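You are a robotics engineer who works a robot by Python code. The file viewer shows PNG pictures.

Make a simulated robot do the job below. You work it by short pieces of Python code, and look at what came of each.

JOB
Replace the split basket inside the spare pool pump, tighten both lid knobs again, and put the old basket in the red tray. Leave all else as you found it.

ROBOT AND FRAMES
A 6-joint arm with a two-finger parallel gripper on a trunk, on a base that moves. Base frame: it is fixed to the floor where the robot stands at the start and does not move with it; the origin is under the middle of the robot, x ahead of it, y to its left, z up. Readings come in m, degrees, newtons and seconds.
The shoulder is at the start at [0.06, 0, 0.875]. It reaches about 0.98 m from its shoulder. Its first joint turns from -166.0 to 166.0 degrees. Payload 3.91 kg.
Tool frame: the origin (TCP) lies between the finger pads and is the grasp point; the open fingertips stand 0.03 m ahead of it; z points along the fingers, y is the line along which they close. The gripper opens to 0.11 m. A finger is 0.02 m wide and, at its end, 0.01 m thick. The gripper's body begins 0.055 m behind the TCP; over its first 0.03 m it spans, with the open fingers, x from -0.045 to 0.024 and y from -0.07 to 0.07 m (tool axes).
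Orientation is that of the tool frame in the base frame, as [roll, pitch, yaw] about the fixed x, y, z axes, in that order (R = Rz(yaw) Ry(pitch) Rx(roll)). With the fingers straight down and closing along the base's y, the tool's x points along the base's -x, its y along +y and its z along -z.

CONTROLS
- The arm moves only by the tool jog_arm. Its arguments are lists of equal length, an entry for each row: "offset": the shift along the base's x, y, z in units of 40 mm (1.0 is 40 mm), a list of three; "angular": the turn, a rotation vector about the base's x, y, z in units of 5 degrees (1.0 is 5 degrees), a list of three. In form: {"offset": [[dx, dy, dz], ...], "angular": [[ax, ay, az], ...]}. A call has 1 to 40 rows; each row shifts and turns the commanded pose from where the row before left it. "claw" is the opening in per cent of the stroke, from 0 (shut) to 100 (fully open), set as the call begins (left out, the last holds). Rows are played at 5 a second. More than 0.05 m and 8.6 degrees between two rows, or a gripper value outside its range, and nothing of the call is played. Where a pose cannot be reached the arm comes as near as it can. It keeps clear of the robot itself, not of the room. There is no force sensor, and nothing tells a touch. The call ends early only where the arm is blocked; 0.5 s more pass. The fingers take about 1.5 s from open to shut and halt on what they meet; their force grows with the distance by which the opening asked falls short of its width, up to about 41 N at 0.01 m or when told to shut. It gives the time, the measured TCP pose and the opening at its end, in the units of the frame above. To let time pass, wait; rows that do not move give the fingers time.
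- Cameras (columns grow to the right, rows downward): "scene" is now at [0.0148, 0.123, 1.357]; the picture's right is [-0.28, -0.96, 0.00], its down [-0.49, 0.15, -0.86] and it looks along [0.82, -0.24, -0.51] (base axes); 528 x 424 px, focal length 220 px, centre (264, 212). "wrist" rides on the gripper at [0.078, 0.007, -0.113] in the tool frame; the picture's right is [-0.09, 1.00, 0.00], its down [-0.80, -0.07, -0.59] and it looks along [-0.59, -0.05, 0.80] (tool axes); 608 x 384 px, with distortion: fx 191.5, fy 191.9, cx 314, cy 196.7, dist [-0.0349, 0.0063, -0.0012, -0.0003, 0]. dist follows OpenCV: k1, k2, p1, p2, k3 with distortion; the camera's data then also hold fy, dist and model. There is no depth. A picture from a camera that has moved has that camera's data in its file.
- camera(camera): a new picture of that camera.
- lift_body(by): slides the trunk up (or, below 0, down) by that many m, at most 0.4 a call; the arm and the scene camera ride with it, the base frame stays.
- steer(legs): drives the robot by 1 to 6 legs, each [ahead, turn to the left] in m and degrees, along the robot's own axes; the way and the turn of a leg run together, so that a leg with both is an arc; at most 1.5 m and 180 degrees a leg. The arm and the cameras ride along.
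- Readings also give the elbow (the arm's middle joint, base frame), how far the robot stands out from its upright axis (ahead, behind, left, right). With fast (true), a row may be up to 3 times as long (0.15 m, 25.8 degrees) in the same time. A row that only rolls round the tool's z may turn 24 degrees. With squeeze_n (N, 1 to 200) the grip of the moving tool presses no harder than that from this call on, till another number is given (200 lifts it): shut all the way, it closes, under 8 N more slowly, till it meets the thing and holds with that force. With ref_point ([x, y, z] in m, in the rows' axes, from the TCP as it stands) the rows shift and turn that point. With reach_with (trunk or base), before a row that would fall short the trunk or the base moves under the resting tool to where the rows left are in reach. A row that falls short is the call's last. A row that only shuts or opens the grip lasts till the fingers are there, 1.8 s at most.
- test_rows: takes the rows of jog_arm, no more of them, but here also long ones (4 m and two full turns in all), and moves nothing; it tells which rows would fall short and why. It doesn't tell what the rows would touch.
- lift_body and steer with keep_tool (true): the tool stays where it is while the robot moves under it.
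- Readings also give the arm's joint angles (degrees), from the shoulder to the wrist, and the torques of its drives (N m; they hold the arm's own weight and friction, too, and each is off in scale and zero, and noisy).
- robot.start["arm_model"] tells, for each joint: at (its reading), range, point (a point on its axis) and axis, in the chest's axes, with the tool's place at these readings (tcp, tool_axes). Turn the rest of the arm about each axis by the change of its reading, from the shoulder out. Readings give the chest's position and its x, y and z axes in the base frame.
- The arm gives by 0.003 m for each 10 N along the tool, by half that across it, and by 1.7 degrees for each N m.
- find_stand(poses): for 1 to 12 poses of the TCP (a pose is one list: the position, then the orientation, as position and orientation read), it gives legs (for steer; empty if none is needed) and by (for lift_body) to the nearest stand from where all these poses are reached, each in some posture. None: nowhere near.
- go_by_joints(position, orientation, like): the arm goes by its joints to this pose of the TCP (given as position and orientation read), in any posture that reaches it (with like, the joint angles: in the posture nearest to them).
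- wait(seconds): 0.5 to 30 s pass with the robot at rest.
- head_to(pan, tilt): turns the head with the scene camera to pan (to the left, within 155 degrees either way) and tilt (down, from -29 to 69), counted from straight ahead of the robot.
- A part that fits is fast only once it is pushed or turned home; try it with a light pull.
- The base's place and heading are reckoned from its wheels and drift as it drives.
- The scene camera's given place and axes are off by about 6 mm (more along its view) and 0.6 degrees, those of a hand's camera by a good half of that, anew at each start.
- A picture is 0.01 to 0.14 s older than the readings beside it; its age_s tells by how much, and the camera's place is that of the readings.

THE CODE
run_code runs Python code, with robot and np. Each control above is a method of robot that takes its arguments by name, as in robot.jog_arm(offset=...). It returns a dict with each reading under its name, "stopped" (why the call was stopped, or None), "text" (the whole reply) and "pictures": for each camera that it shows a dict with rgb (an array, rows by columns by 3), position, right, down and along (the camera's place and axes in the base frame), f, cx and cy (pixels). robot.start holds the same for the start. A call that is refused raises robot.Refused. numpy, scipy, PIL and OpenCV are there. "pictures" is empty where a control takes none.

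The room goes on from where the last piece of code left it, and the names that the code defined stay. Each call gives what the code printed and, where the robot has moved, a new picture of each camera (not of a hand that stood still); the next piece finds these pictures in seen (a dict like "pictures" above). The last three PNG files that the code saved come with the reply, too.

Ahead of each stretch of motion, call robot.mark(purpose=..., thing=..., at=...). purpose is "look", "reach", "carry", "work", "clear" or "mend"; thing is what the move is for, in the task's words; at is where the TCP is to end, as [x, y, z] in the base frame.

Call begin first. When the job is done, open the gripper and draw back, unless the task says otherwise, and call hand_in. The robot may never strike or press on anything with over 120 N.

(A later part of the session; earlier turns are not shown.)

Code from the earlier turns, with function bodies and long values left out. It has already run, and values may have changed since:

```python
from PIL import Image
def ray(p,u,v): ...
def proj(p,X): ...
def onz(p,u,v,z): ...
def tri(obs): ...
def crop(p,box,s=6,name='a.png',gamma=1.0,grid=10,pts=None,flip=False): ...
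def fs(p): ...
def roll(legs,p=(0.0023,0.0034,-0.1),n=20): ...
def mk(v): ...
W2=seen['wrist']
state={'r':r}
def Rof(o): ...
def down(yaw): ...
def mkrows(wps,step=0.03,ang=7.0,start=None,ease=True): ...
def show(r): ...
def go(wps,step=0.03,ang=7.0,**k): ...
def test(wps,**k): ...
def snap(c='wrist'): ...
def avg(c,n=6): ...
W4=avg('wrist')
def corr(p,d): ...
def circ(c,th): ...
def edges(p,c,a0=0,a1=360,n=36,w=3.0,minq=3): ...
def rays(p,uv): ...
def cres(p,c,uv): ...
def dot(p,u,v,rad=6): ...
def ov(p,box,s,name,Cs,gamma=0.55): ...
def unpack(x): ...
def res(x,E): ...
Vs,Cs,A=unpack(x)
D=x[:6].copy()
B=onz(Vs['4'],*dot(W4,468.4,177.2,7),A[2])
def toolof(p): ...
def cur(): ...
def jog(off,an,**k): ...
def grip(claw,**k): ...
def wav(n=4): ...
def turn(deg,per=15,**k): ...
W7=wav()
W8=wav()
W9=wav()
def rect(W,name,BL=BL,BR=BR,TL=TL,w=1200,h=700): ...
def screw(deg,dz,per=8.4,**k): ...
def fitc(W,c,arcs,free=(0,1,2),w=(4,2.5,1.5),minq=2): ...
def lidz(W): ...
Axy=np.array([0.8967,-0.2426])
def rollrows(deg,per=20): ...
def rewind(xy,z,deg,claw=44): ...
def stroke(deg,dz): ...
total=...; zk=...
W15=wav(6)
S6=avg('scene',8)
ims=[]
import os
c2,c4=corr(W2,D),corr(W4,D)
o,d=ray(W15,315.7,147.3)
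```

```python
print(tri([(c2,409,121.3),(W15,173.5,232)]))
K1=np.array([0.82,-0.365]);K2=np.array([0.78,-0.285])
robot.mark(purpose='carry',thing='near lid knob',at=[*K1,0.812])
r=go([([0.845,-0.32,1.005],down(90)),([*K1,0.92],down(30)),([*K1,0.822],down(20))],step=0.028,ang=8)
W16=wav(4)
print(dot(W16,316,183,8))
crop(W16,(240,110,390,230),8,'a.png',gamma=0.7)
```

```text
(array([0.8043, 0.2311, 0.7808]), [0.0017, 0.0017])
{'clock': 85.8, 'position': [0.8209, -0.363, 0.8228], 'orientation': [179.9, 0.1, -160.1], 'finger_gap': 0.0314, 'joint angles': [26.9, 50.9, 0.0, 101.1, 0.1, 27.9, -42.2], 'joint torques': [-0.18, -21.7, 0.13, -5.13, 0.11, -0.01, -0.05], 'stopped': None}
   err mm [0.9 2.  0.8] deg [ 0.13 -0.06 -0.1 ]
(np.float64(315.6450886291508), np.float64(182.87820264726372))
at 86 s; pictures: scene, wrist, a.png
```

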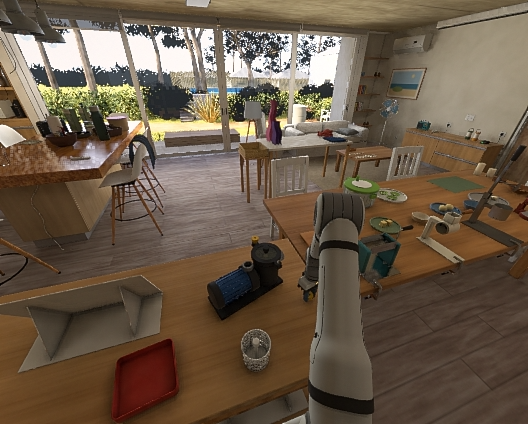

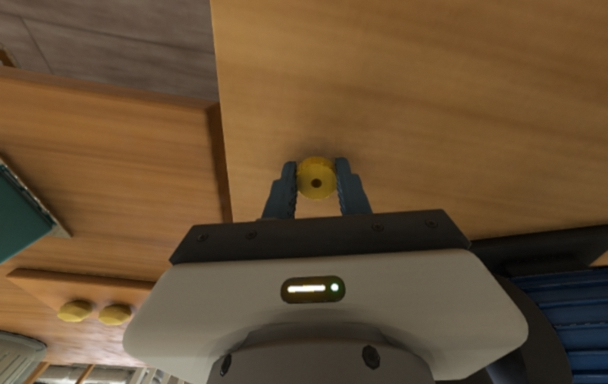

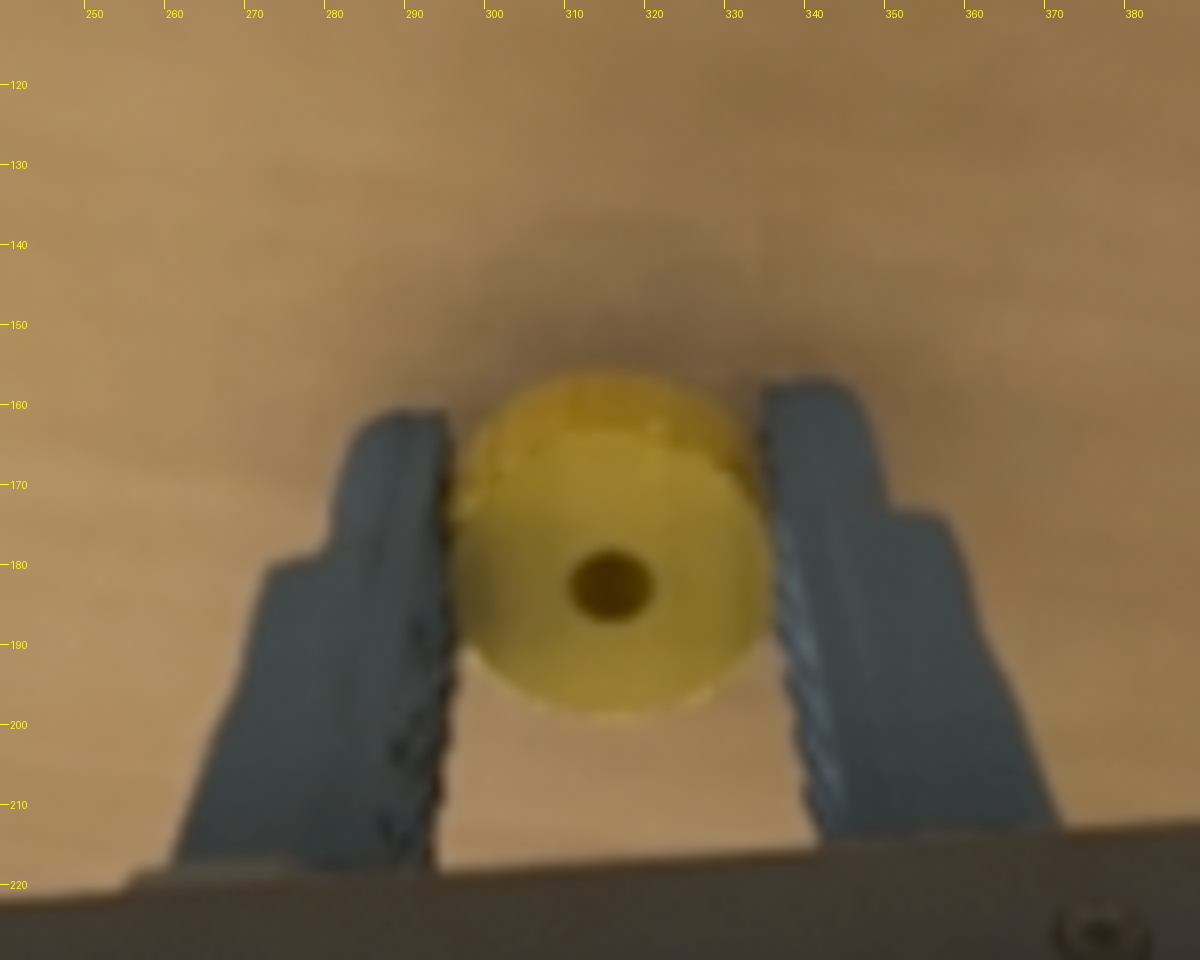

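```python
def touch(xy,z0,zmin,dz=0.002,thr=2.0):
    t0=state['r']['joint torques']
    z=z0
    while True:
        r=go([([*xy,z],None)],step=0.006)
        t=r['joint torques']
        if t[1]-t0[1]>thr or z<=zmin+1e-6: return z,t[1]-t0[1]
        z-=dz
print(touch(K1,0.8135,0.806))
```

```text
{'clock': 86.4, 'position': [0.8204, -0.3634, 0.8149], 'orientation': [-180.0, 0.1, -160.1], 'finger_gap': 0.0314, 'joint angles': [27.0, 51.8, 0.0, 100.9, 0.1, 27.2, -42.3], 'joint torques': [0.6, -19.82, 0.04, -4.28, 0.06, -0.05, -0.02], 'stopped': None}
   err mm [0.4 1.6 1.4] deg [ 0.03 -0.09 -0.1 ]
{'clock': 86.8, 'position': [0.8204, -0.3634, 0.8149], 'orientation': [-180.0, 0.2, -160.1], 'finger_gap': 0.0314, 'joint angles': [27.0, 51.8, 0.0, 100.8, 0.1, 27.2, -42.2], 'joint torques': [-0.2, -16.86, -0.01, -4.23, -0.04, -0.32, 0.02], 'stopped': None}
   err mm [0.4 1.6 3.4] deg [ 0.07 -0.19 -0.1 ]
(0.8115, 4.84)
at 87 s; pictures: scene, wrist
```

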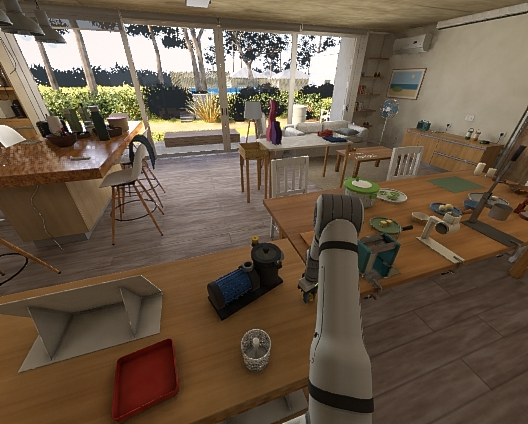

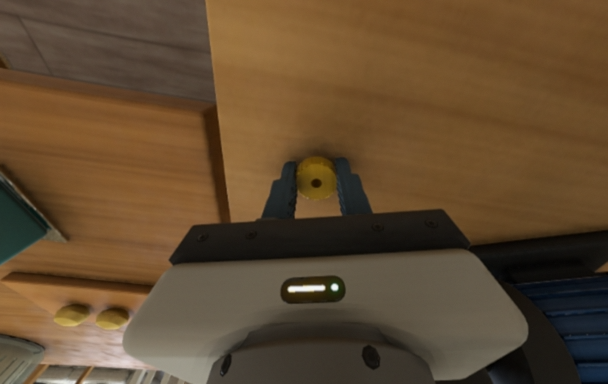

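```python
Bxy=np.array([1.0435,-0.1752])
path=[([*K1,0.855],None),([0.83,-0.355,0.945],down(-15)),([0.92,-0.29,1.025],down(-85)),([*Bxy,1.02],down(-169))]
test(path+[([*Bxy,0.984],None)],ang=8.2)
r=go([([*K1,0.8142],None)])
robot.mark(purpose='clear',thing='near lid knob',at=[*K1,0.855])
r=grip(50)
W17=wav(2);print(dot(W17,316,183,8))
robot.mark(purpose='reach',thing='far lid knob',at=[*Bxy,1.02])
r=go(path,ang=8.2)
W18=wav(6)
u=dot(W18,*proj(W18,[*Bxy,0.9736])[0],7);print(u,onz(W18,*u,0.9736))
crop(W18,(240,110,390,230),8,'a.png',gamma=0.7)
```

```text
28 every row is in reach
{'clock': 87.2, 'position': [0.8197, -0.3635, 0.8149], 'orientation': [179.9, 0.1, -160.1], 'finger_gap': 0.0314, 'joint angles': [26.9, 51.8, 0.0, 100.7, 0.0, 27.4, -42.2], 'joint torques': [-0.3, -20.53, 0.0, -5.11, 0.1, -0.15, 0.0], 'stopped': None}
   err mm [-0.3  1.5  0.7] deg [ 0.13 -0.06 -0.1 ]
{'clock': 88.0, 'position': [0.8195, -0.365, 0.8134], 'orientation': [179.9, 0.0, -160.1], 'finger_gap': 0.0549, 'joint angles': [26.9, 51.9, 0.0, 100.7, 0.0, 27.3, -42.2], 'joint torques': [0.07, -21.92, 0.02, -5.18, 0.1, 0.03, -0.01], 'stopped': None}
   err mm [-0.5  0.  -0.8] deg [ 0.09  0.03 -0.1 ]
(np.float64(316.0076065373454), np.float64(183.64631128761266))
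{'clock': 93.9, 'position': [1.0421, -0.1746, 1.0174], 'orientation': [-179.8, 0.1, 10.8], 'finger_gap': 0.0549, 'joint angles': [5.9, 58.1, 0.0, 48.4, 0.1, 73.7, 167.9], 'joint torques': [0.26, -26.32, 0.0, -8.82, 0.16, -0.07, -0.04], 'stopped': None}
   err mm [-1.4  0.6 -2.6] deg [ 0.18  0.14 -0.2 ]
(np.float64(316.03589803849155), np.float64(159.7634858951008)) [ 1.04424643 -0.17567476  0.9736    ]
at 94 s; pictures: scene, wrist, a.png
```

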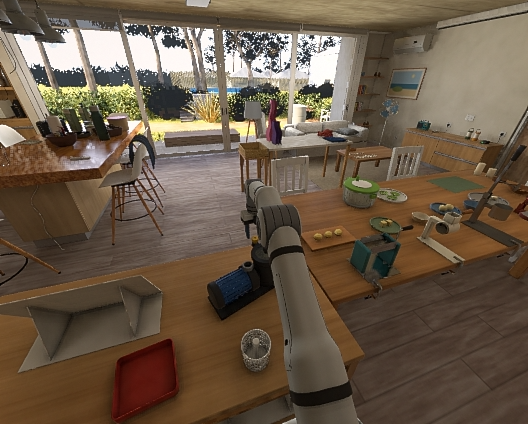

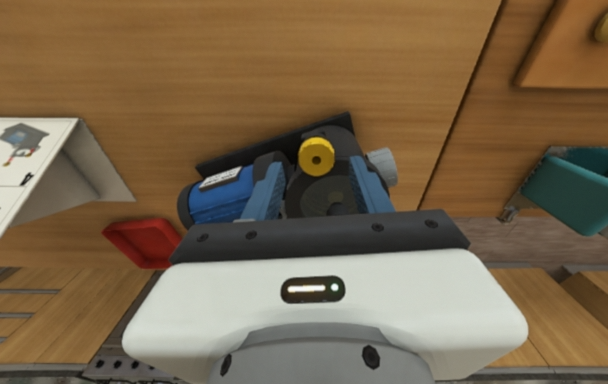

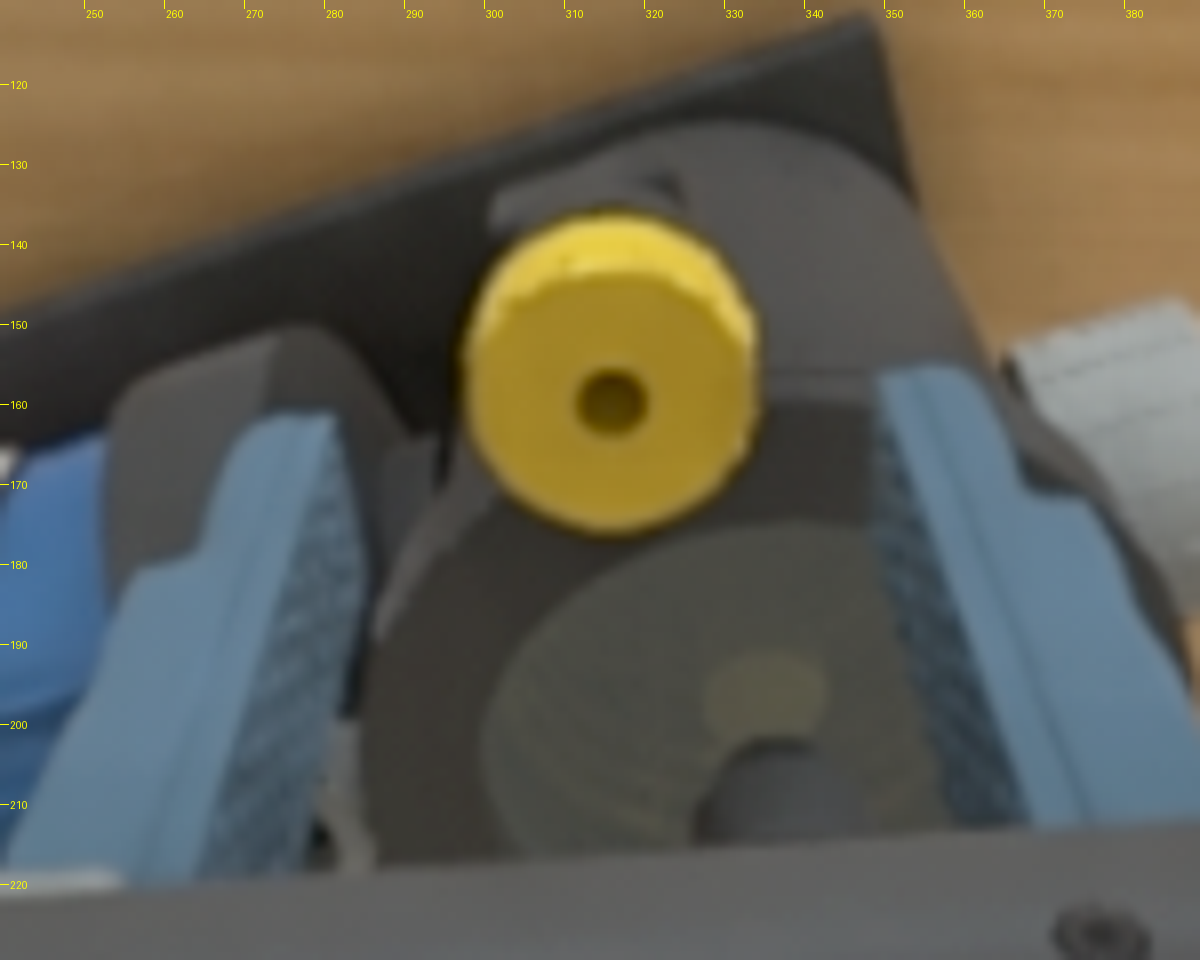

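```python
Bxy=np.array([1.0450,-0.1757])
robot.mark(purpose='reach',thing='far lid knob',at=[*Bxy,0.986])
r=go([([*Bxy,0.9858],None)],step=0.012)
W19=wav(6)
u=dot(W19,316,182,8);print(u,onz(W19,*u,0.9736),toolof(corr(W19,-D))[0])
def dotr(W,u,v):
    a=W['rgb'].astype(float)[...,:2].sum(2); Y,X=np.mgrid[:a.shape[0],:a.shape[1]]
    m=np.hypot(X-u,Y-v)<8; hi=np.percentile(a[m],85); lo=np.percentile(a[m],10)
    return np.sqrt((np.clip((hi-a)/(hi-lo),0,1)*m).sum()/np.pi)
def intool(W,u,v,zt):
    t,Rr=toolof(corr(W,-D)); o,d=ray(W,u,v); o=Rr.inv().apply(o-t); d=Rr.inv().apply(d)
    return (o+d*(zt-o[2])/d[2]).round(4)
print(intool(W19,*u,0.0105),intool(W7,316.3,182.5,0.0105))
crop(W19,(240,110,390,230),8,'a.png',gamma=0.7)
```

```text
{'clock': 95.3, 'position': [1.0467, -0.1747, 0.9836], 'orientation': [-179.8, 0.1, 10.9], 'finger_gap': 0.0549, 'joint angles': [5.9, 60.4, 0.0, 49.3, 0.2, 70.5, 167.8], 'joint torques': [-0.45, -26.31, 0.09, -8.97, 0.08, -0.06, 0.03], 'stopped': None}
   err mm [ 1.7  1.  -2.2] deg [ 0.18  0.14 -0.1 ]
(np.float64(315.67130780034574), np.float64(182.08129861711325)) [ 1.04507306 -0.17531926  0.9736    ] [ 1.04547131 -0.17524416  0.98452521]
[-0.0001  0.0001  0.0105] [-0.0005  0.0005  0.0105]
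at 95 s; pictures: scene, wrist, a.png
```

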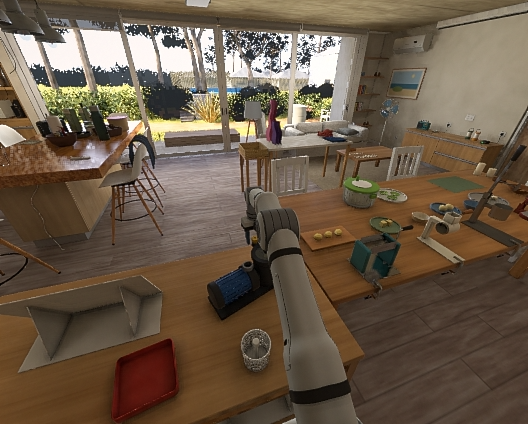

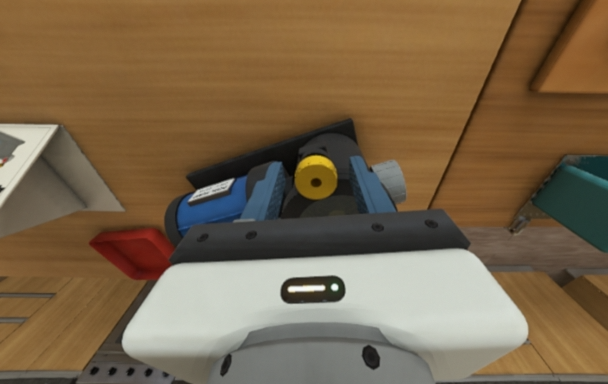

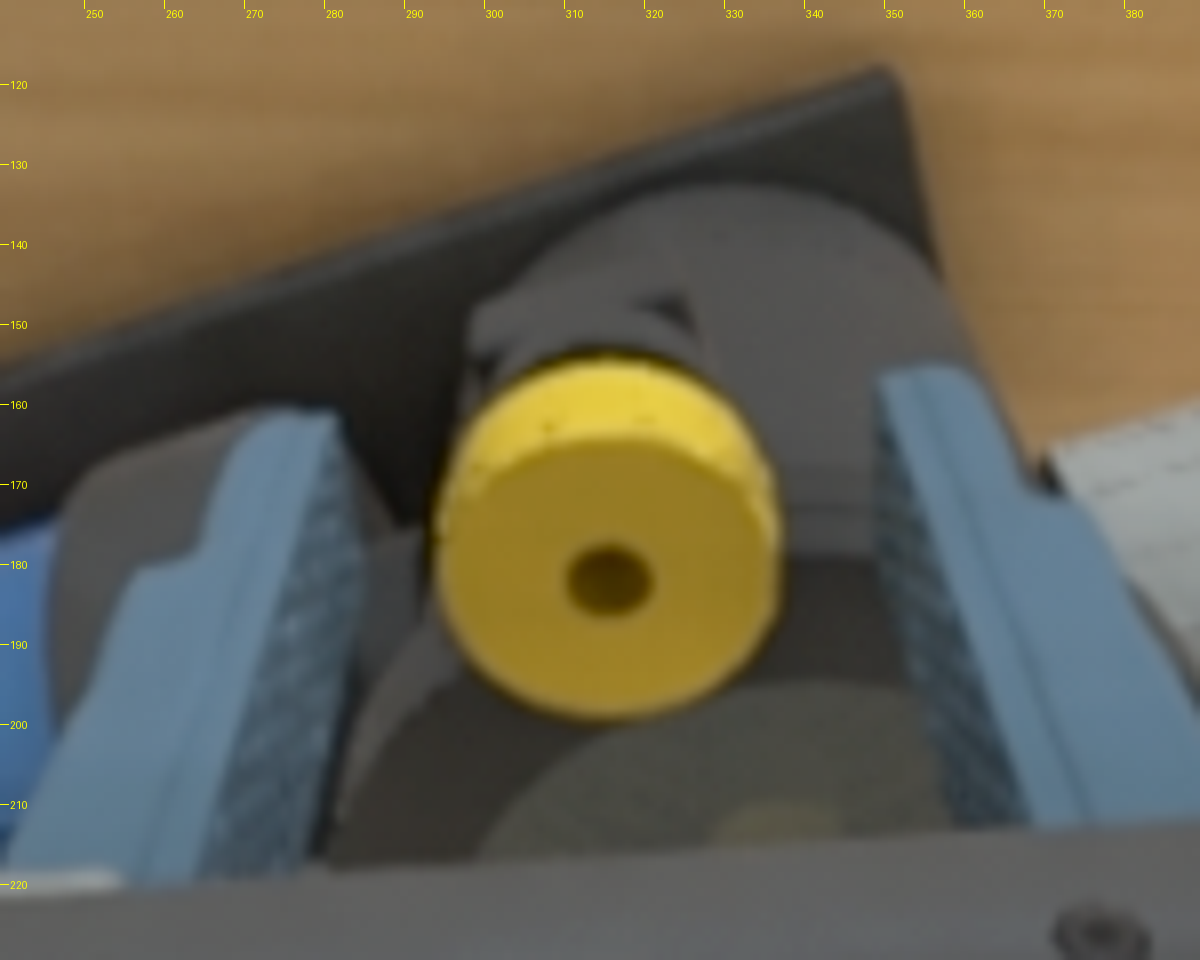

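```python
robot.mark(purpose='work',thing='far lid knob',at=[*Bxy,0.986])
zk=0.9858; total=0
for i in range(5):
    if i: rewind(Bxy,zk,-334)
    r=stroke(334,0.0045); total+=334
    W=wav(2); z=lidz(W); print('>>>',total,z,cur()[0],dot(W,316,183,8))
    if i==0: W20=wav(10)
    if r['joint torques'][1]>-28.5 or r['stopped']: print('free?');break
    zk+=0.00116
```

```text
{'clock': 96.0, 'position': [1.046, -0.1742, 0.9853], 'orientation': [-179.8, 0.1, 10.9], 'finger_gap': 0.0309, 'joint angles': [5.9, 60.5, 0.0, 49.0, 0.2, 70.7, 167.8], 'joint torques': [0.22, -25.23, 0.04, -8.56, -0.01, -0.08, 0.0], 'stopped': None}
   err mm [ 1.   1.5 -0.5] deg [ 0.18  0.14 -0.1 ]
{'clock': 100.4, 'position': [1.0444, -0.1737, 0.9862], 'orientation': [-179.8, 0.0, -15.1], 'finger_gap': 0.0309, 'joint angles': [6.0, 60.0, 0.0, 49.7, 0.2, 70.3, -166.1], 'joint torques': [1.87, -29.76, -0.04, -11.59, -0.47, 0.05, -0.02], 'stopped': None}
   err mm [-0.6  2.  -4.1] deg [ 0.19 -0.05 -0.1 ]
>>> 334 (array([ 1.0438, -0.1764,  0.9837]), 21, np.float64(0.55)) [ 1.045     -0.1757004  0.9903   ] (np.float64(315.86411070780406), np.float64(182.08021130412237))
{'clock': 100.7, 'position': [1.0444, -0.1737, 0.9862], 'orientation': [-179.8, 0.0, -15.1], 'finger_gap': 0.0309, 'joint angles': [6.0, 60.1, 0.0, 49.5, 0.2, 70.3, -166.2], 'joint torques': [1.97, -26.52, 0.12, -9.96, -0.47, -0.05, -0.04], 'stopped': None}
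   err mm [-0.6  2.  -0.8] deg [ 0.19 -0.05 -0.1 ]
{'clock': 101.5, 'position': [1.0448, -0.1755, 0.9856], 'orientation': [-179.9, 0.0, -15.1], 'finger_gap': 0.0486, 'joint angles': [6.0, 60.2, 0.0, 49.4, 0.2, 70.4, -166.2], 'joint torques': [-0.28, -26.27, 0.11, -8.6, 0.08, -0.03, 0.04], 'stopped': None}
   err mm [-0.2  0.2 -1.4] deg [ 0.1  -0.03 -0.1 ]
{'clock': 105.3, 'position': [1.0445, -0.1752, 0.9856], 'orientation': [-179.6, 0.1, 10.6], 'finger_gap': 0.0486, 'joint angles': [6.1, 60.2, 0.0, 49.3, 0.4, 70.6, 167.7], 'joint torques': [0.59, -25.85, 0.05, -9.3, 0.15, 0.09, 0.01], 'stopped': None}
   err mm [-0.5  0.5 -1.4] deg [ 0.37  0.17 -0.4 ]
{'clock': 106.1, 'position': [1.0456, -0.1742, 0.9864], 'orientation': [-179.5, 0.0, 10.5], 'finger_gap': 0.031, 'joint angles': [6.0, 60.2, 0.0, 49.3, 0.5, 70.6, 167.8], 'joint torques': [1.71, -25.69, -0.04, -8.0, -0.37, 0.31, -0.01], 'stopped': None}
   err mm [ 0.6  1.5 -0.6] deg [ 0.49  0.09 -0.5 ]
{'clock': 110.5, 'position': [1.0466, -0.1738, 0.9875], 'orientation': [-179.7, -0.2, -14.9], 'finger_gap': 0.031, 'joint angles': [6.0, 59.7, 0.0, 49.9, 0.2, 70.1, -166.5], 'joint torques': [1.79, -30.27, 0.25, -11.91, -0.51, -0.33, -0.08], 'stopped': None}
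   err mm [ 1.6  1.9 -4. ] deg [ 0.24 -0.27  0.1 ]
>>> 668 (array([ 1.0431, -0.1769,  0.9844]), 22, np.float64(0.5)) [ 1.045   -0.1757   0.99146] (np.float64(315.85131252172), np.float64(181.48823943244136))
{'clock': 110.9, 'position': [1.0466, -0.1738, 0.9874], 'orientation': [-179.7, -0.2, -14.9], 'finger_gap': 0.031, 'joint angles': [6.0, 59.8, 0.0, 49.8, 0.3, 70.1, -166.5], 'joint torques': [1.77, -26.8, 0.05, -10.13, -0.46, -0.25, 0.02], 'stopped': None}
   err mm [ 1.6  1.9 -0.7] deg [ 0.24 -0.27  0.1 ]
{'clock': 111.7, 'position': [1.0453, -0.176, 0.9866], 'orientation': [-179.7, -0.3, -15.3], 'finger_gap': 0.048, 'joint angles': [6.1, 60.1, 0.0, 49.4, 0.3, 70.2, -166.2], 'joint torques': [-0.21, -26.62, -0.05, -8.73, 0.07, -0.05, 0.04], 'stopped': None}
   err mm [ 0.3 -0.3 -1.5] deg [ 0.21 -0.37 -0.3 ]
{'clock': 115.6, 'position': [1.0453, -0.1757, 0.9862], 'orientation': [-179.9, 0.2, 10.6], 'finger_gap': 0.048, 'joint angles': [6.0, 60.5, 0.0, 48.5, 0.2, 71.2, 168.1], 'joint torques': [0.11, -26.03, 0.08, -9.31, 0.03, 0.11, -0.02], 'stopped': None}
   err mm [ 0.3  0.  -1.9] deg [ 0.06  0.22 -0.4 ]
{'clock': 116.5, 'position': [1.046, -0.1743, 0.9871], 'orientation': [-179.8, 0.0, 10.4], 'finger_gap': 0.0316, 'joint angles': [6.0, 60.2, 0.0, 49.2, 0.2, 70.7, 168.1], 'joint torques': [2.25, -25.58, 0.06, -9.11, -0.49, 0.03, -0.02], 'stopped': None}
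   err mm [ 1.   1.4 -1. ] deg [ 0.2   0.04 -0.6 ]
{'clock': 120.9, 'position': [1.0461, -0.1747, 0.9874], 'orientation': [-179.7, 0.0, -15.0], 'finger_gap': 0.0316, 'joint angles': [6.0, 59.9, 0.0, 49.4, 0.2, 70.6, -166.3], 'joint torques': [1.61, -30.8, 0.07, -11.76, -0.51, -0.49, -0.05], 'stopped': None}
   err mm [ 1.1  1.  -5.2] deg [ 0.29 -0.08  0.  ]
>>> 1002 (array([ 1.043 , -0.1775,  0.9839]), 22, np.float64(0.63)) [ 1.045   -0.1757   0.99262] (np.float64(315.8969044504812), np.float64(182.005969748801))
{'clock': 121.3, 'position': [1.046, -0.1747, 0.9874], 'orientation': [-179.7, 0.0, -15.0], 'finger_gap': 0.0316, 'joint angles': [6.0, 60.1, 0.0, 49.2, 0.2, 70.7, -166.4], 'joint torques': [1.62, -26.93, -0.03, -10.27, -0.54, -0.46, 0.04], 'stopped': None}
   err mm [ 1.   1.  -1.9] deg [ 0.29 -0.08  0.  ]
{'clock': 122.1, 'position': [1.0458, -0.1745, 0.987], 'orientation': [-179.8, 0.0, -15.5], 'finger_gap': 0.0486, 'joint angles': [6.0, 60.0, 0.0, 49.4, 0.2, 70.5, -165.9], 'joint torques': [-0.29, -26.38, 0.02, -8.75, 0.03, -0.05, 0.01], 'stopped': None}
   err mm [ 0.8  1.2 -2.3] deg [ 0.19 -0.05 -0.5 ]
{'clock': 126.0, 'position': [1.0466, -0.1762, 0.9887], 'orientation': [-179.6, 0.0, 10.4], 'finger_gap': 0.0486, 'joint angles': [6.1, 60.2, 0.0, 49.0, 0.5, 70.9, 168.0], 'joint torques': [-0.03, -25.69, -0.03, -9.18, 0.12, 0.07, -0.03], 'stopped': None}
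   err mm [ 1.6 -0.5 -0.6] deg [ 0.39  0.07 -0.6 ]
{'clock': 126.9, 'position': [1.0451, -0.1735, 0.989], 'orientation': [-179.5, 0.0, 10.4], 'finger_gap': 0.03, 'joint angles': [6.1, 60.2, 0.0, 49.0, 0.6, 70.9, 168.0], 'joint torques': [2.35, -25.47, 0.07, -8.39, -0.46, -0.04, -0.04], 'stopped': None}
   err mm [ 0.1  2.2 -0.3] deg [ 0.49  0.09 -0.6 ]
{'clock': 131.3, 'position': [1.0459, -0.175, 0.988], 'orientation': [-179.8, -0.2, -15.0], 'finger_gap': 0.0297, 'joint angles': [6.0, 59.6, 0.0, 49.9, 0.3, 70.2, -166.3], 'joint torques': [2.16, -31.76, 0.07, -12.5, -0.41, -0.77, -0.05], 'stopped': None}
   err mm [ 0.9  0.7 -5.8] deg [ 0.14 -0.24  0.  ]
>>> 1336 (array([ 1.0425, -0.1772,  0.9843]), 19, np.float64(0.51)) [ 1.045   -0.1757   0.99378] (np.float64(315.8381892283337), np.float64(181.90090605948333))
{'clock': 131.7, 'position': [1.0459, -0.175, 0.988], 'orientation': [-179.8, -0.2, -15.0], 'finger_gap': 0.0297, 'joint angles': [6.0, 59.7, 0.0, 49.7, 0.3, 70.2, -166.4], 'joint torques': [1.66, -26.83, -0.01, -10.27, -0.37, -0.31, -0.04], 'stopped': None}
   err mm [ 0.9  0.7 -2.4] deg [ 0.14 -0.24  0.  ]
{'clock': 132.5, 'position': [1.046, -0.1759, 0.9895], 'orientation': [-179.7, -0.2, -15.5], 'finger_gap': 0.0487, 'joint angles': [6.1, 59.8, 0.0, 49.6, 0.3, 70.3, -166.0], 'joint torques': [0.04, -25.72, 0.0, -8.8, 0.05, -0.06, 0.03], 'stopped': None}
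   err mm [ 1.  -0.2 -0.9] deg [ 0.24 -0.27 -0.5 ]
{'clock': 136.4, 'position': [1.0461, -0.1759, 0.9886], 'orientation': [-179.9, -0.1, 10.3], 'finger_gap': 0.0487, 'joint angles': [6.1, 60.0, 0.0, 49.2, 0.3, 70.5, 168.1], 'joint torques': [0.09, -25.61, 0.08, -8.86, 0.09, -0.09, -0.05], 'stopped': None}
   err mm [ 1.1 -0.2 -1.8] deg [ 0.12 -0.08 -0.7 ]
{'clock': 137.1, 'position': [1.0462, -0.1756, 0.9892], 'orientation': [-179.5, -0.2, 10.2], 'finger_gap': 0.0317, 'joint angles': [6.0, 60.0, 0.0, 49.3, 0.5, 70.6, 168.1], 'joint torques': [3.38, -25.51, 0.07, -9.66, -0.75, -0.32, -0.03], 'stopped': None}
   err mm [ 1.2  0.1 -1.2] deg [ 0.53 -0.1  -0.8 ]
{'clock': 141.5, 'position': [1.0462, -0.1754, 0.993], 'orientation': [180.0, 0.3, -15.5], 'finger_gap': 0.0317, 'joint angles': [6.0, 60.0, 0.0, 48.5, 0.0, 71.7, -165.7], 'joint torques': [0.1, -26.11, 0.17, -9.27, 0.02, -0.06, 0.05], 'stopped': None}
   err mm [ 1.2  0.3 -1.9] deg [ 0.08  0.29 -0.5 ]
>>> 1670 (array([ 1.0434, -0.1778,  0.9891]), 18, np.float64(0.55)) [ 1.045   -0.1757   0.99494] (np.float64(315.82799672252304), np.float64(182.16996288739298))
free?
at 142 s; pictures: scene, wrist
```

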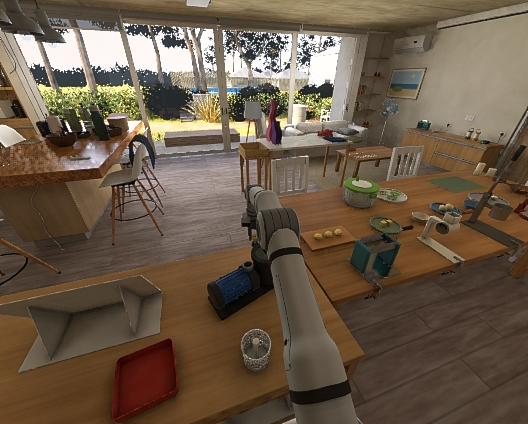

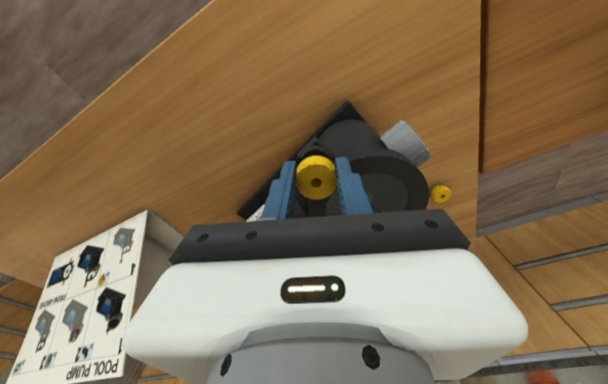

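```python
robot.mark(purpose='carry',thing='far lid knob',at=[*Bxy,1.025])
r=go([([*Bxy,1.025],None)],step=0.012)
W21=wav(10)
crop(W21,(250,110,390,220),9,'a.png',gamma=0.5,grid=5)
Image.fromarray(W21['rgb']).crop((0,180,180,384)).rotate(180).resize((180*6,204*6),Image.BICUBIC).save('b.png')
print(dot(W21,316,182,8))
```

```text
{'clock': 142.8, 'position': [1.0457, -0.1759, 1.0221], 'orientation': [-180.0, 0.2, -15.8], 'finger_gap': 0.0317, 'joint angles': [6.0, 58.6, 0.0, 46.7, 0.0, 74.9, -165.5], 'joint torques': [-0.51, -26.85, 0.07, -9.14, 0.02, 0.04, 0.04], 'stopped': None}
   err mm [ 0.7 -0.2 -2.9] deg [ 0.05  0.19 -0.8 ]
(np.float64(315.90507681053407), np.float64(182.14434528163866))
at 143 s; pictures: scene, wrist, a.png, b.png
```

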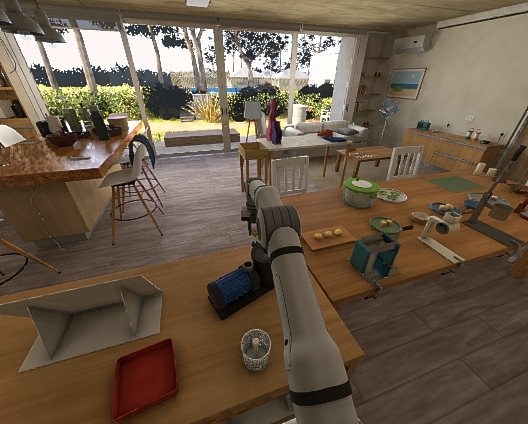

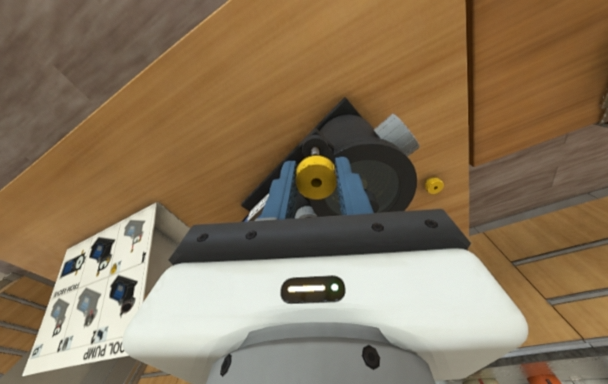

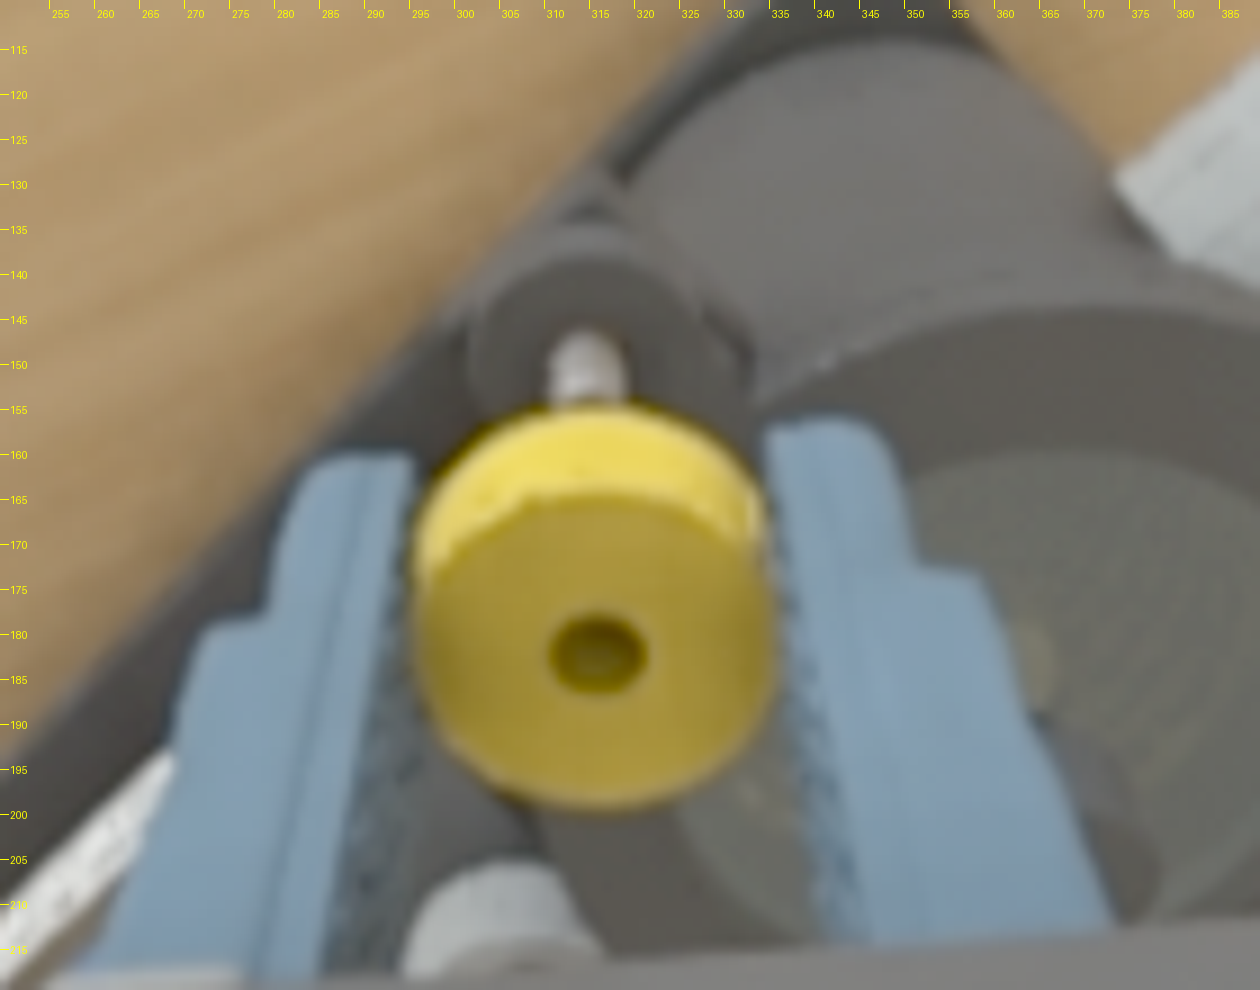

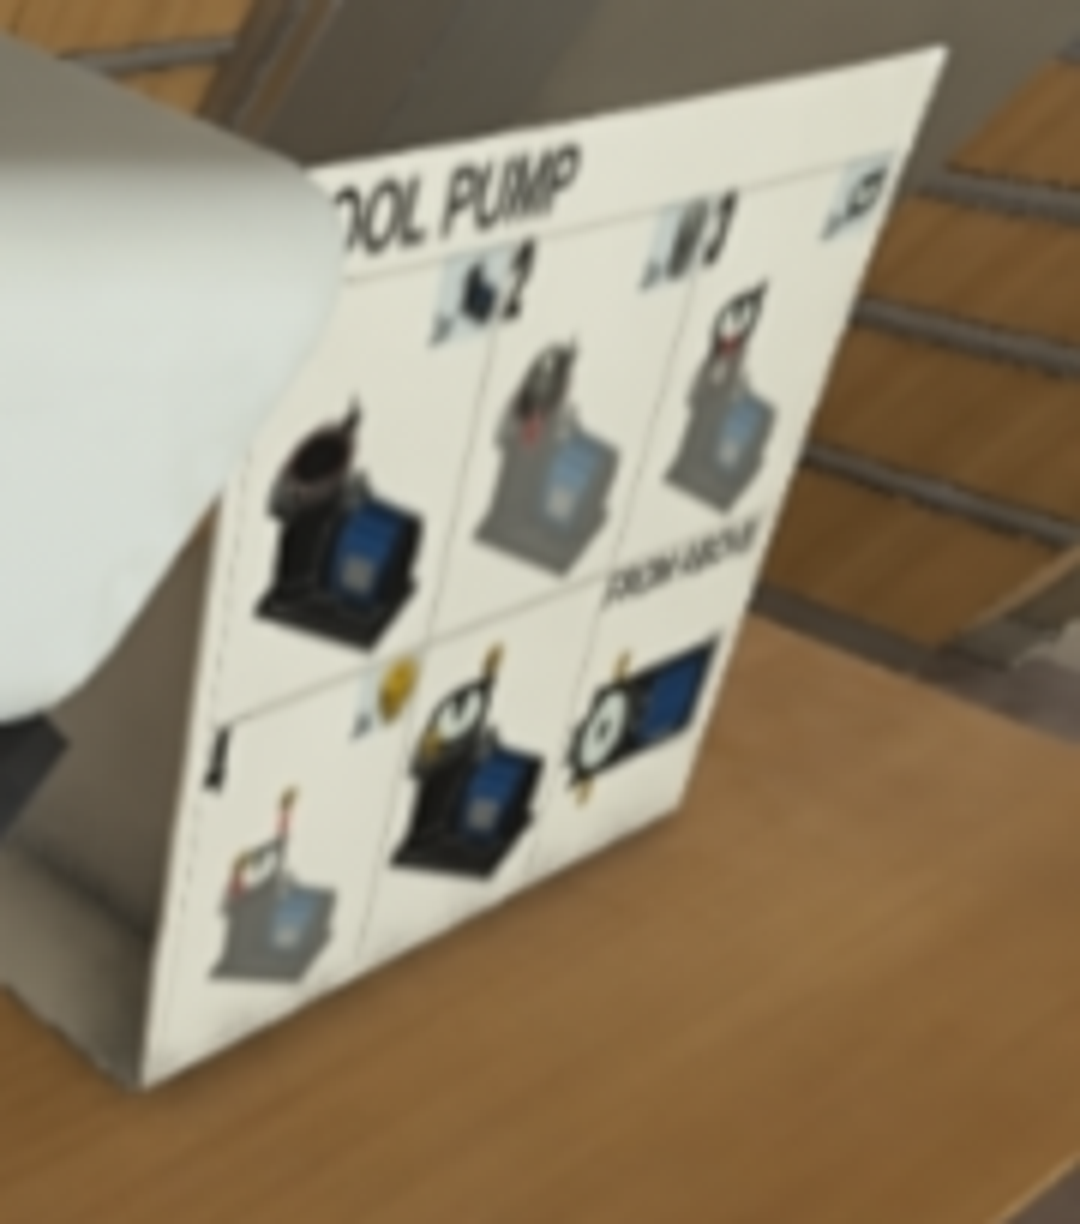

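```python
robot.mark(purpose='carry',thing='far lid knob',at=[*K2,0.815])
r=go([([0.99,-0.21,1.045],down(125)),([0.87,-0.27,1.035],down(70)),([0.79,-0.285,0.975],down(35)),([*K2,0.91],down(20)),([*K2,0.825],down(20))],step=0.03,ang=8)
print(touch(K2,0.8142,0.808,dz=0.0015,thr=1.0))
print(dot(wav(2),316,182,8))
```

```text
{'clock': 148.0, 'position': [0.7807, -0.2841, 0.8244], 'orientation': [-179.8, -0.3, -160.6], 'finger_gap': 0.0317, 'joint angles': [19.8, 46.2, 0.0, 113.3, -0.9, 20.5, -33.6], 'joint torques': [-0.71, -18.94, 0.17, -4.59, 0.15, 0.04, 0.03], 'stopped': None}
   err mm [ 0.7  0.9 -0.6] deg [-0.29  0.21 -0.6 ]
{'clock': 148.8, 'position': [0.7808, -0.2857, 0.8149], 'orientation': [-179.7, -0.3, -160.6], 'finger_gap': 0.0317, 'joint angles': [19.8, 47.3, 0.0, 113.1, -1.0, 19.6, -33.6], 'joint torques': [-0.11, -16.89, 0.13, -3.68, -0.01, -0.3, 0.04], 'stopped': None}
   err mm [ 0.8 -0.7  0.7] deg [-0.38  0.18 -0.6 ]
(0.8142, 2.0500000000000007)
(np.float64(315.46679467884513), np.float64(182.28629750722232))
at 149 s; pictures: scene, wrist
```

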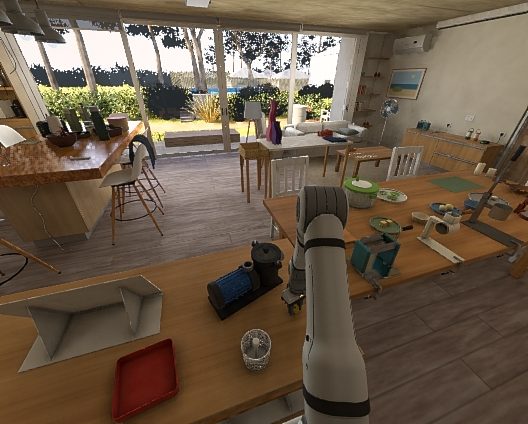

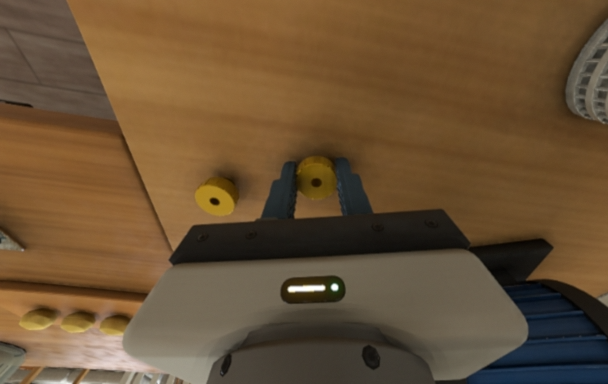

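```python
Lxy=np.array([0.9708,-0.2089]);YL=-65.4
robot.mark(purpose='clear',thing='far lid knob',at=[*K2,0.86])
r=grip(50)
W22=wav(4);print(dot(W22,316,183,8),dot(W22,214,201,8))
robot.mark(purpose='reach',thing='pump lid',at=[*Lxy,1.02])
r=go([([*K2,0.86],None),([0.80,-0.28,0.97],down(0)),([0.88,-0.245,1.025],down(-35)),([*Lxy,1.02],down(YL))],ang=8)
W23=wav(8)
ov(W23,(200,90,440,225),6,'a.png',[Cs['lid'],[0.9697,-0.2088,0.975,0.013],[*A[:2],0.946,0.004],[*B[:2],0.946,0.004]],gamma=0.5)
crop(W23,(200,90,440,225),6,'b.png',gamma=0.5)
```

```text
{'clock': 149.6, 'position': [0.7809, -0.2859, 0.813], 'orientation': [-179.7, -0.3, -160.6], 'finger_gap': 0.0547, 'joint angles': [19.8, 47.6, 0.0, 113.1, -1.0, 19.4, -33.6], 'joint torques': [0.01, -20.01, 0.03, -3.98, 0.08, -0.02, 0.01], 'stopped': None}
   err mm [ 0.9 -0.9 -1.2] deg [-0.38  0.18 -0.6 ]
(np.float64(315.9630205873364), np.float64(183.7572166810213)) (np.float64(213.14022895894186), np.float64(202.58786271415943))
{'clock': 153.3, 'position': [0.9705, -0.2078, 1.0188], 'orientation': [-179.6, -0.1, 114.1], 'finger_gap': 0.0547, 'joint angles': [8.9, 45.5, 0.0, 72.9, -0.1, 62.1, 61.6], 'joint torques': [0.48, -23.02, 0.11, -9.1, 0.19, 0.1, -0.03], 'stopped': None}
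   err mm [-0.3  1.1 -1.2] deg [-0.07  0.41 -0.5 ]
at 153 s; pictures: scene, wrist, a.png, b.png
```

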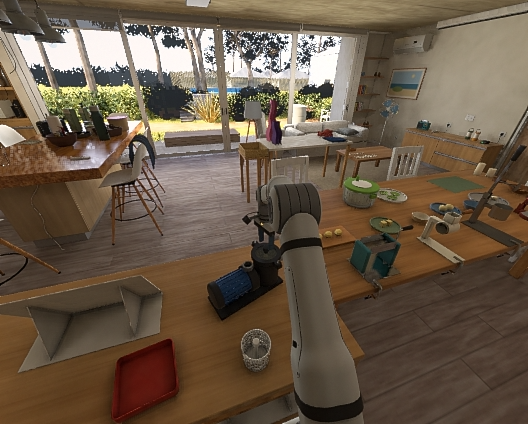

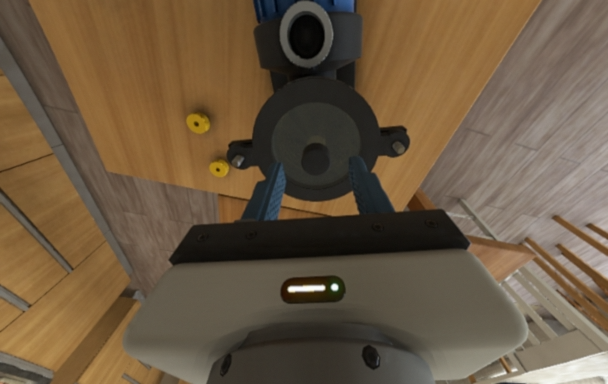

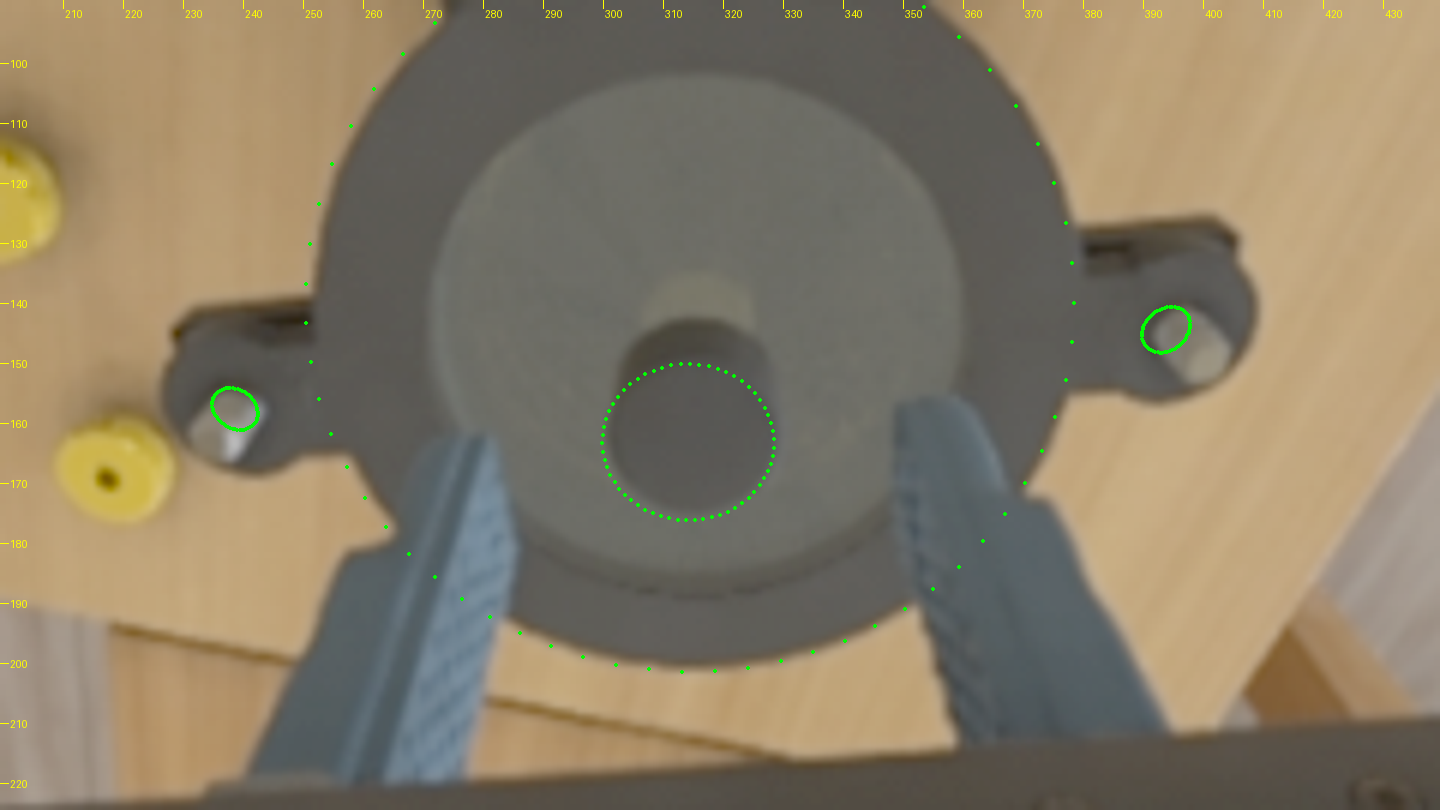

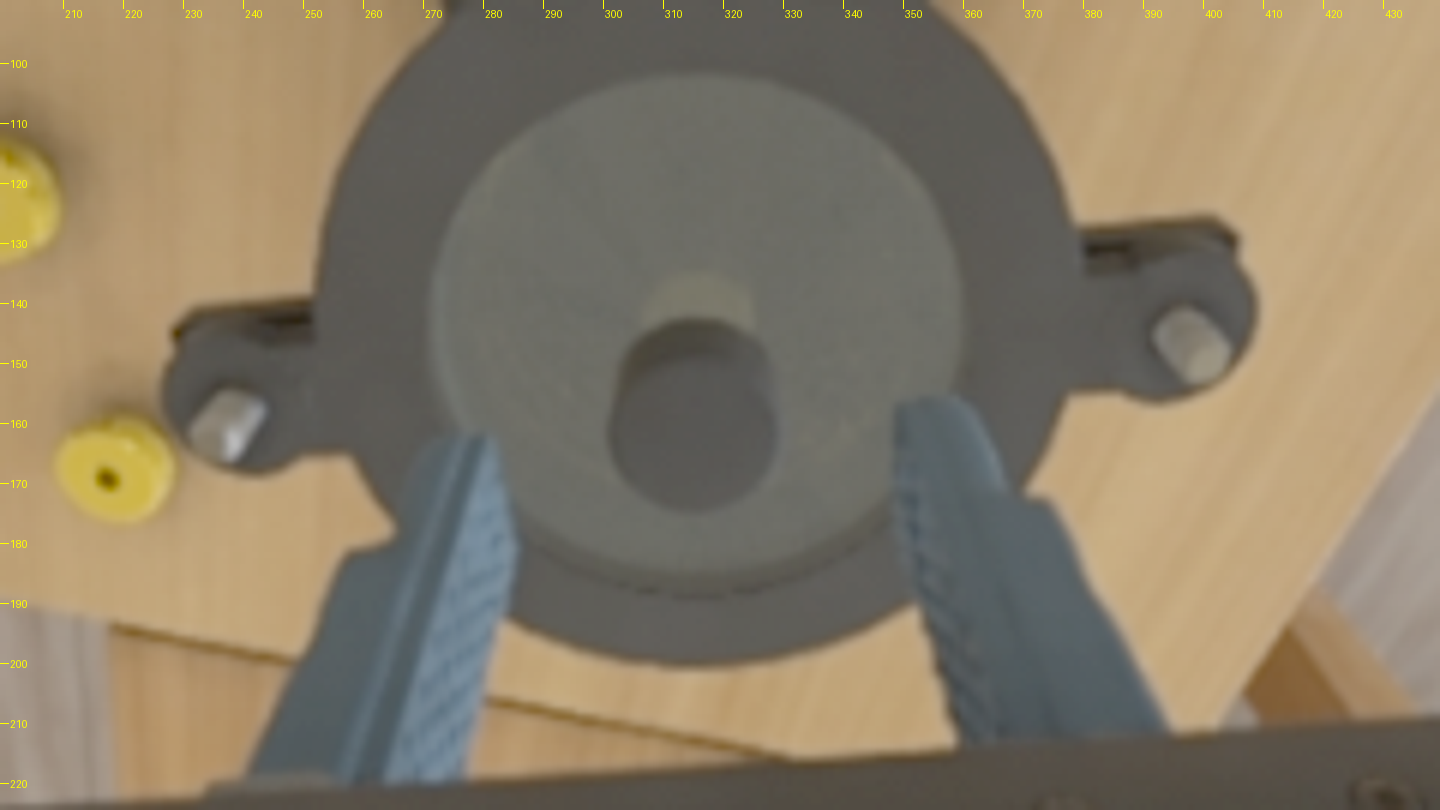

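```python
def totool(W,X):
    t,Rr=toolof(corr(W,-D)); return Rr.inv().apply(np.array(X)-t)
c=fitc(W23,Cs['lid'],[(-20,-5),(-90,-40),(50,85),(145,185),(235,260)]);print(c,totool(W23,c[0][:3]))
g=fitc(W23,[0.9703,-0.2083,0.974,0.013],[(215,375)],free=(0,1));print(g,totool(W23,g[0][:3]))
robot.mark(purpose='reach',thing='pump lid',at=[*Lxy,0.9845])
Lxy=np.array([0.9706,-0.2087])
r=go([([*Lxy,0.9845],None)],step=0.012)
W24=wav(8)
c=fitc(W24,c[0],[(-20,-5),(-90,-40),(50,85),(145,185),(235,260)]);print(c,totool(W24,c[0][:3]))
g=fitc(W24,g[0],[(215,375)],free=(0,1));print(g,totool(W24,g[0][:3]))
ov(W24,(190,70,450,225),6,'a.png',[c[0],g[0]],gamma=0.5)
```

```text
(array([ 0.9707, -0.208 ,  0.9461,  0.0652]), 23, np.float64(0.18)) [-0.0011211   0.00028728  0.07315449]
(array([ 0.9701, -0.2078,  0.974 ,  0.013 ]), 26, np.float64(0.07)) [-0.0006154  -0.00039056  0.04526014]
{'clock': 154.7, 'position': [0.9721, -0.208, 0.985], 'orientation': [-179.6, -0.1, 114.2], 'finger_gap': 0.0547, 'joint angles': [8.9, 47.9, 0.0, 74.2, -0.1, 58.3, 61.4], 'joint torques': [-0.1, -23.31, 0.09, -8.11, 0.08, -0.02, -0.01], 'stopped': None}
   err mm [1.5 0.7 0.5] deg [-0.07  0.41 -0.4 ]
(array([ 0.9707, -0.2084,  0.944 ,  0.0652]), 18, np.float64(0.58)) [-0.00033513 -0.00060914  0.04133828]
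(array([ 0.9707, -0.2091,  0.974 ,  0.013 ]), 26, np.float64(0.11)) [-0.00095924 -0.00111403  0.01134086]
at 155 s; pictures: scene, wrist, a.png
```

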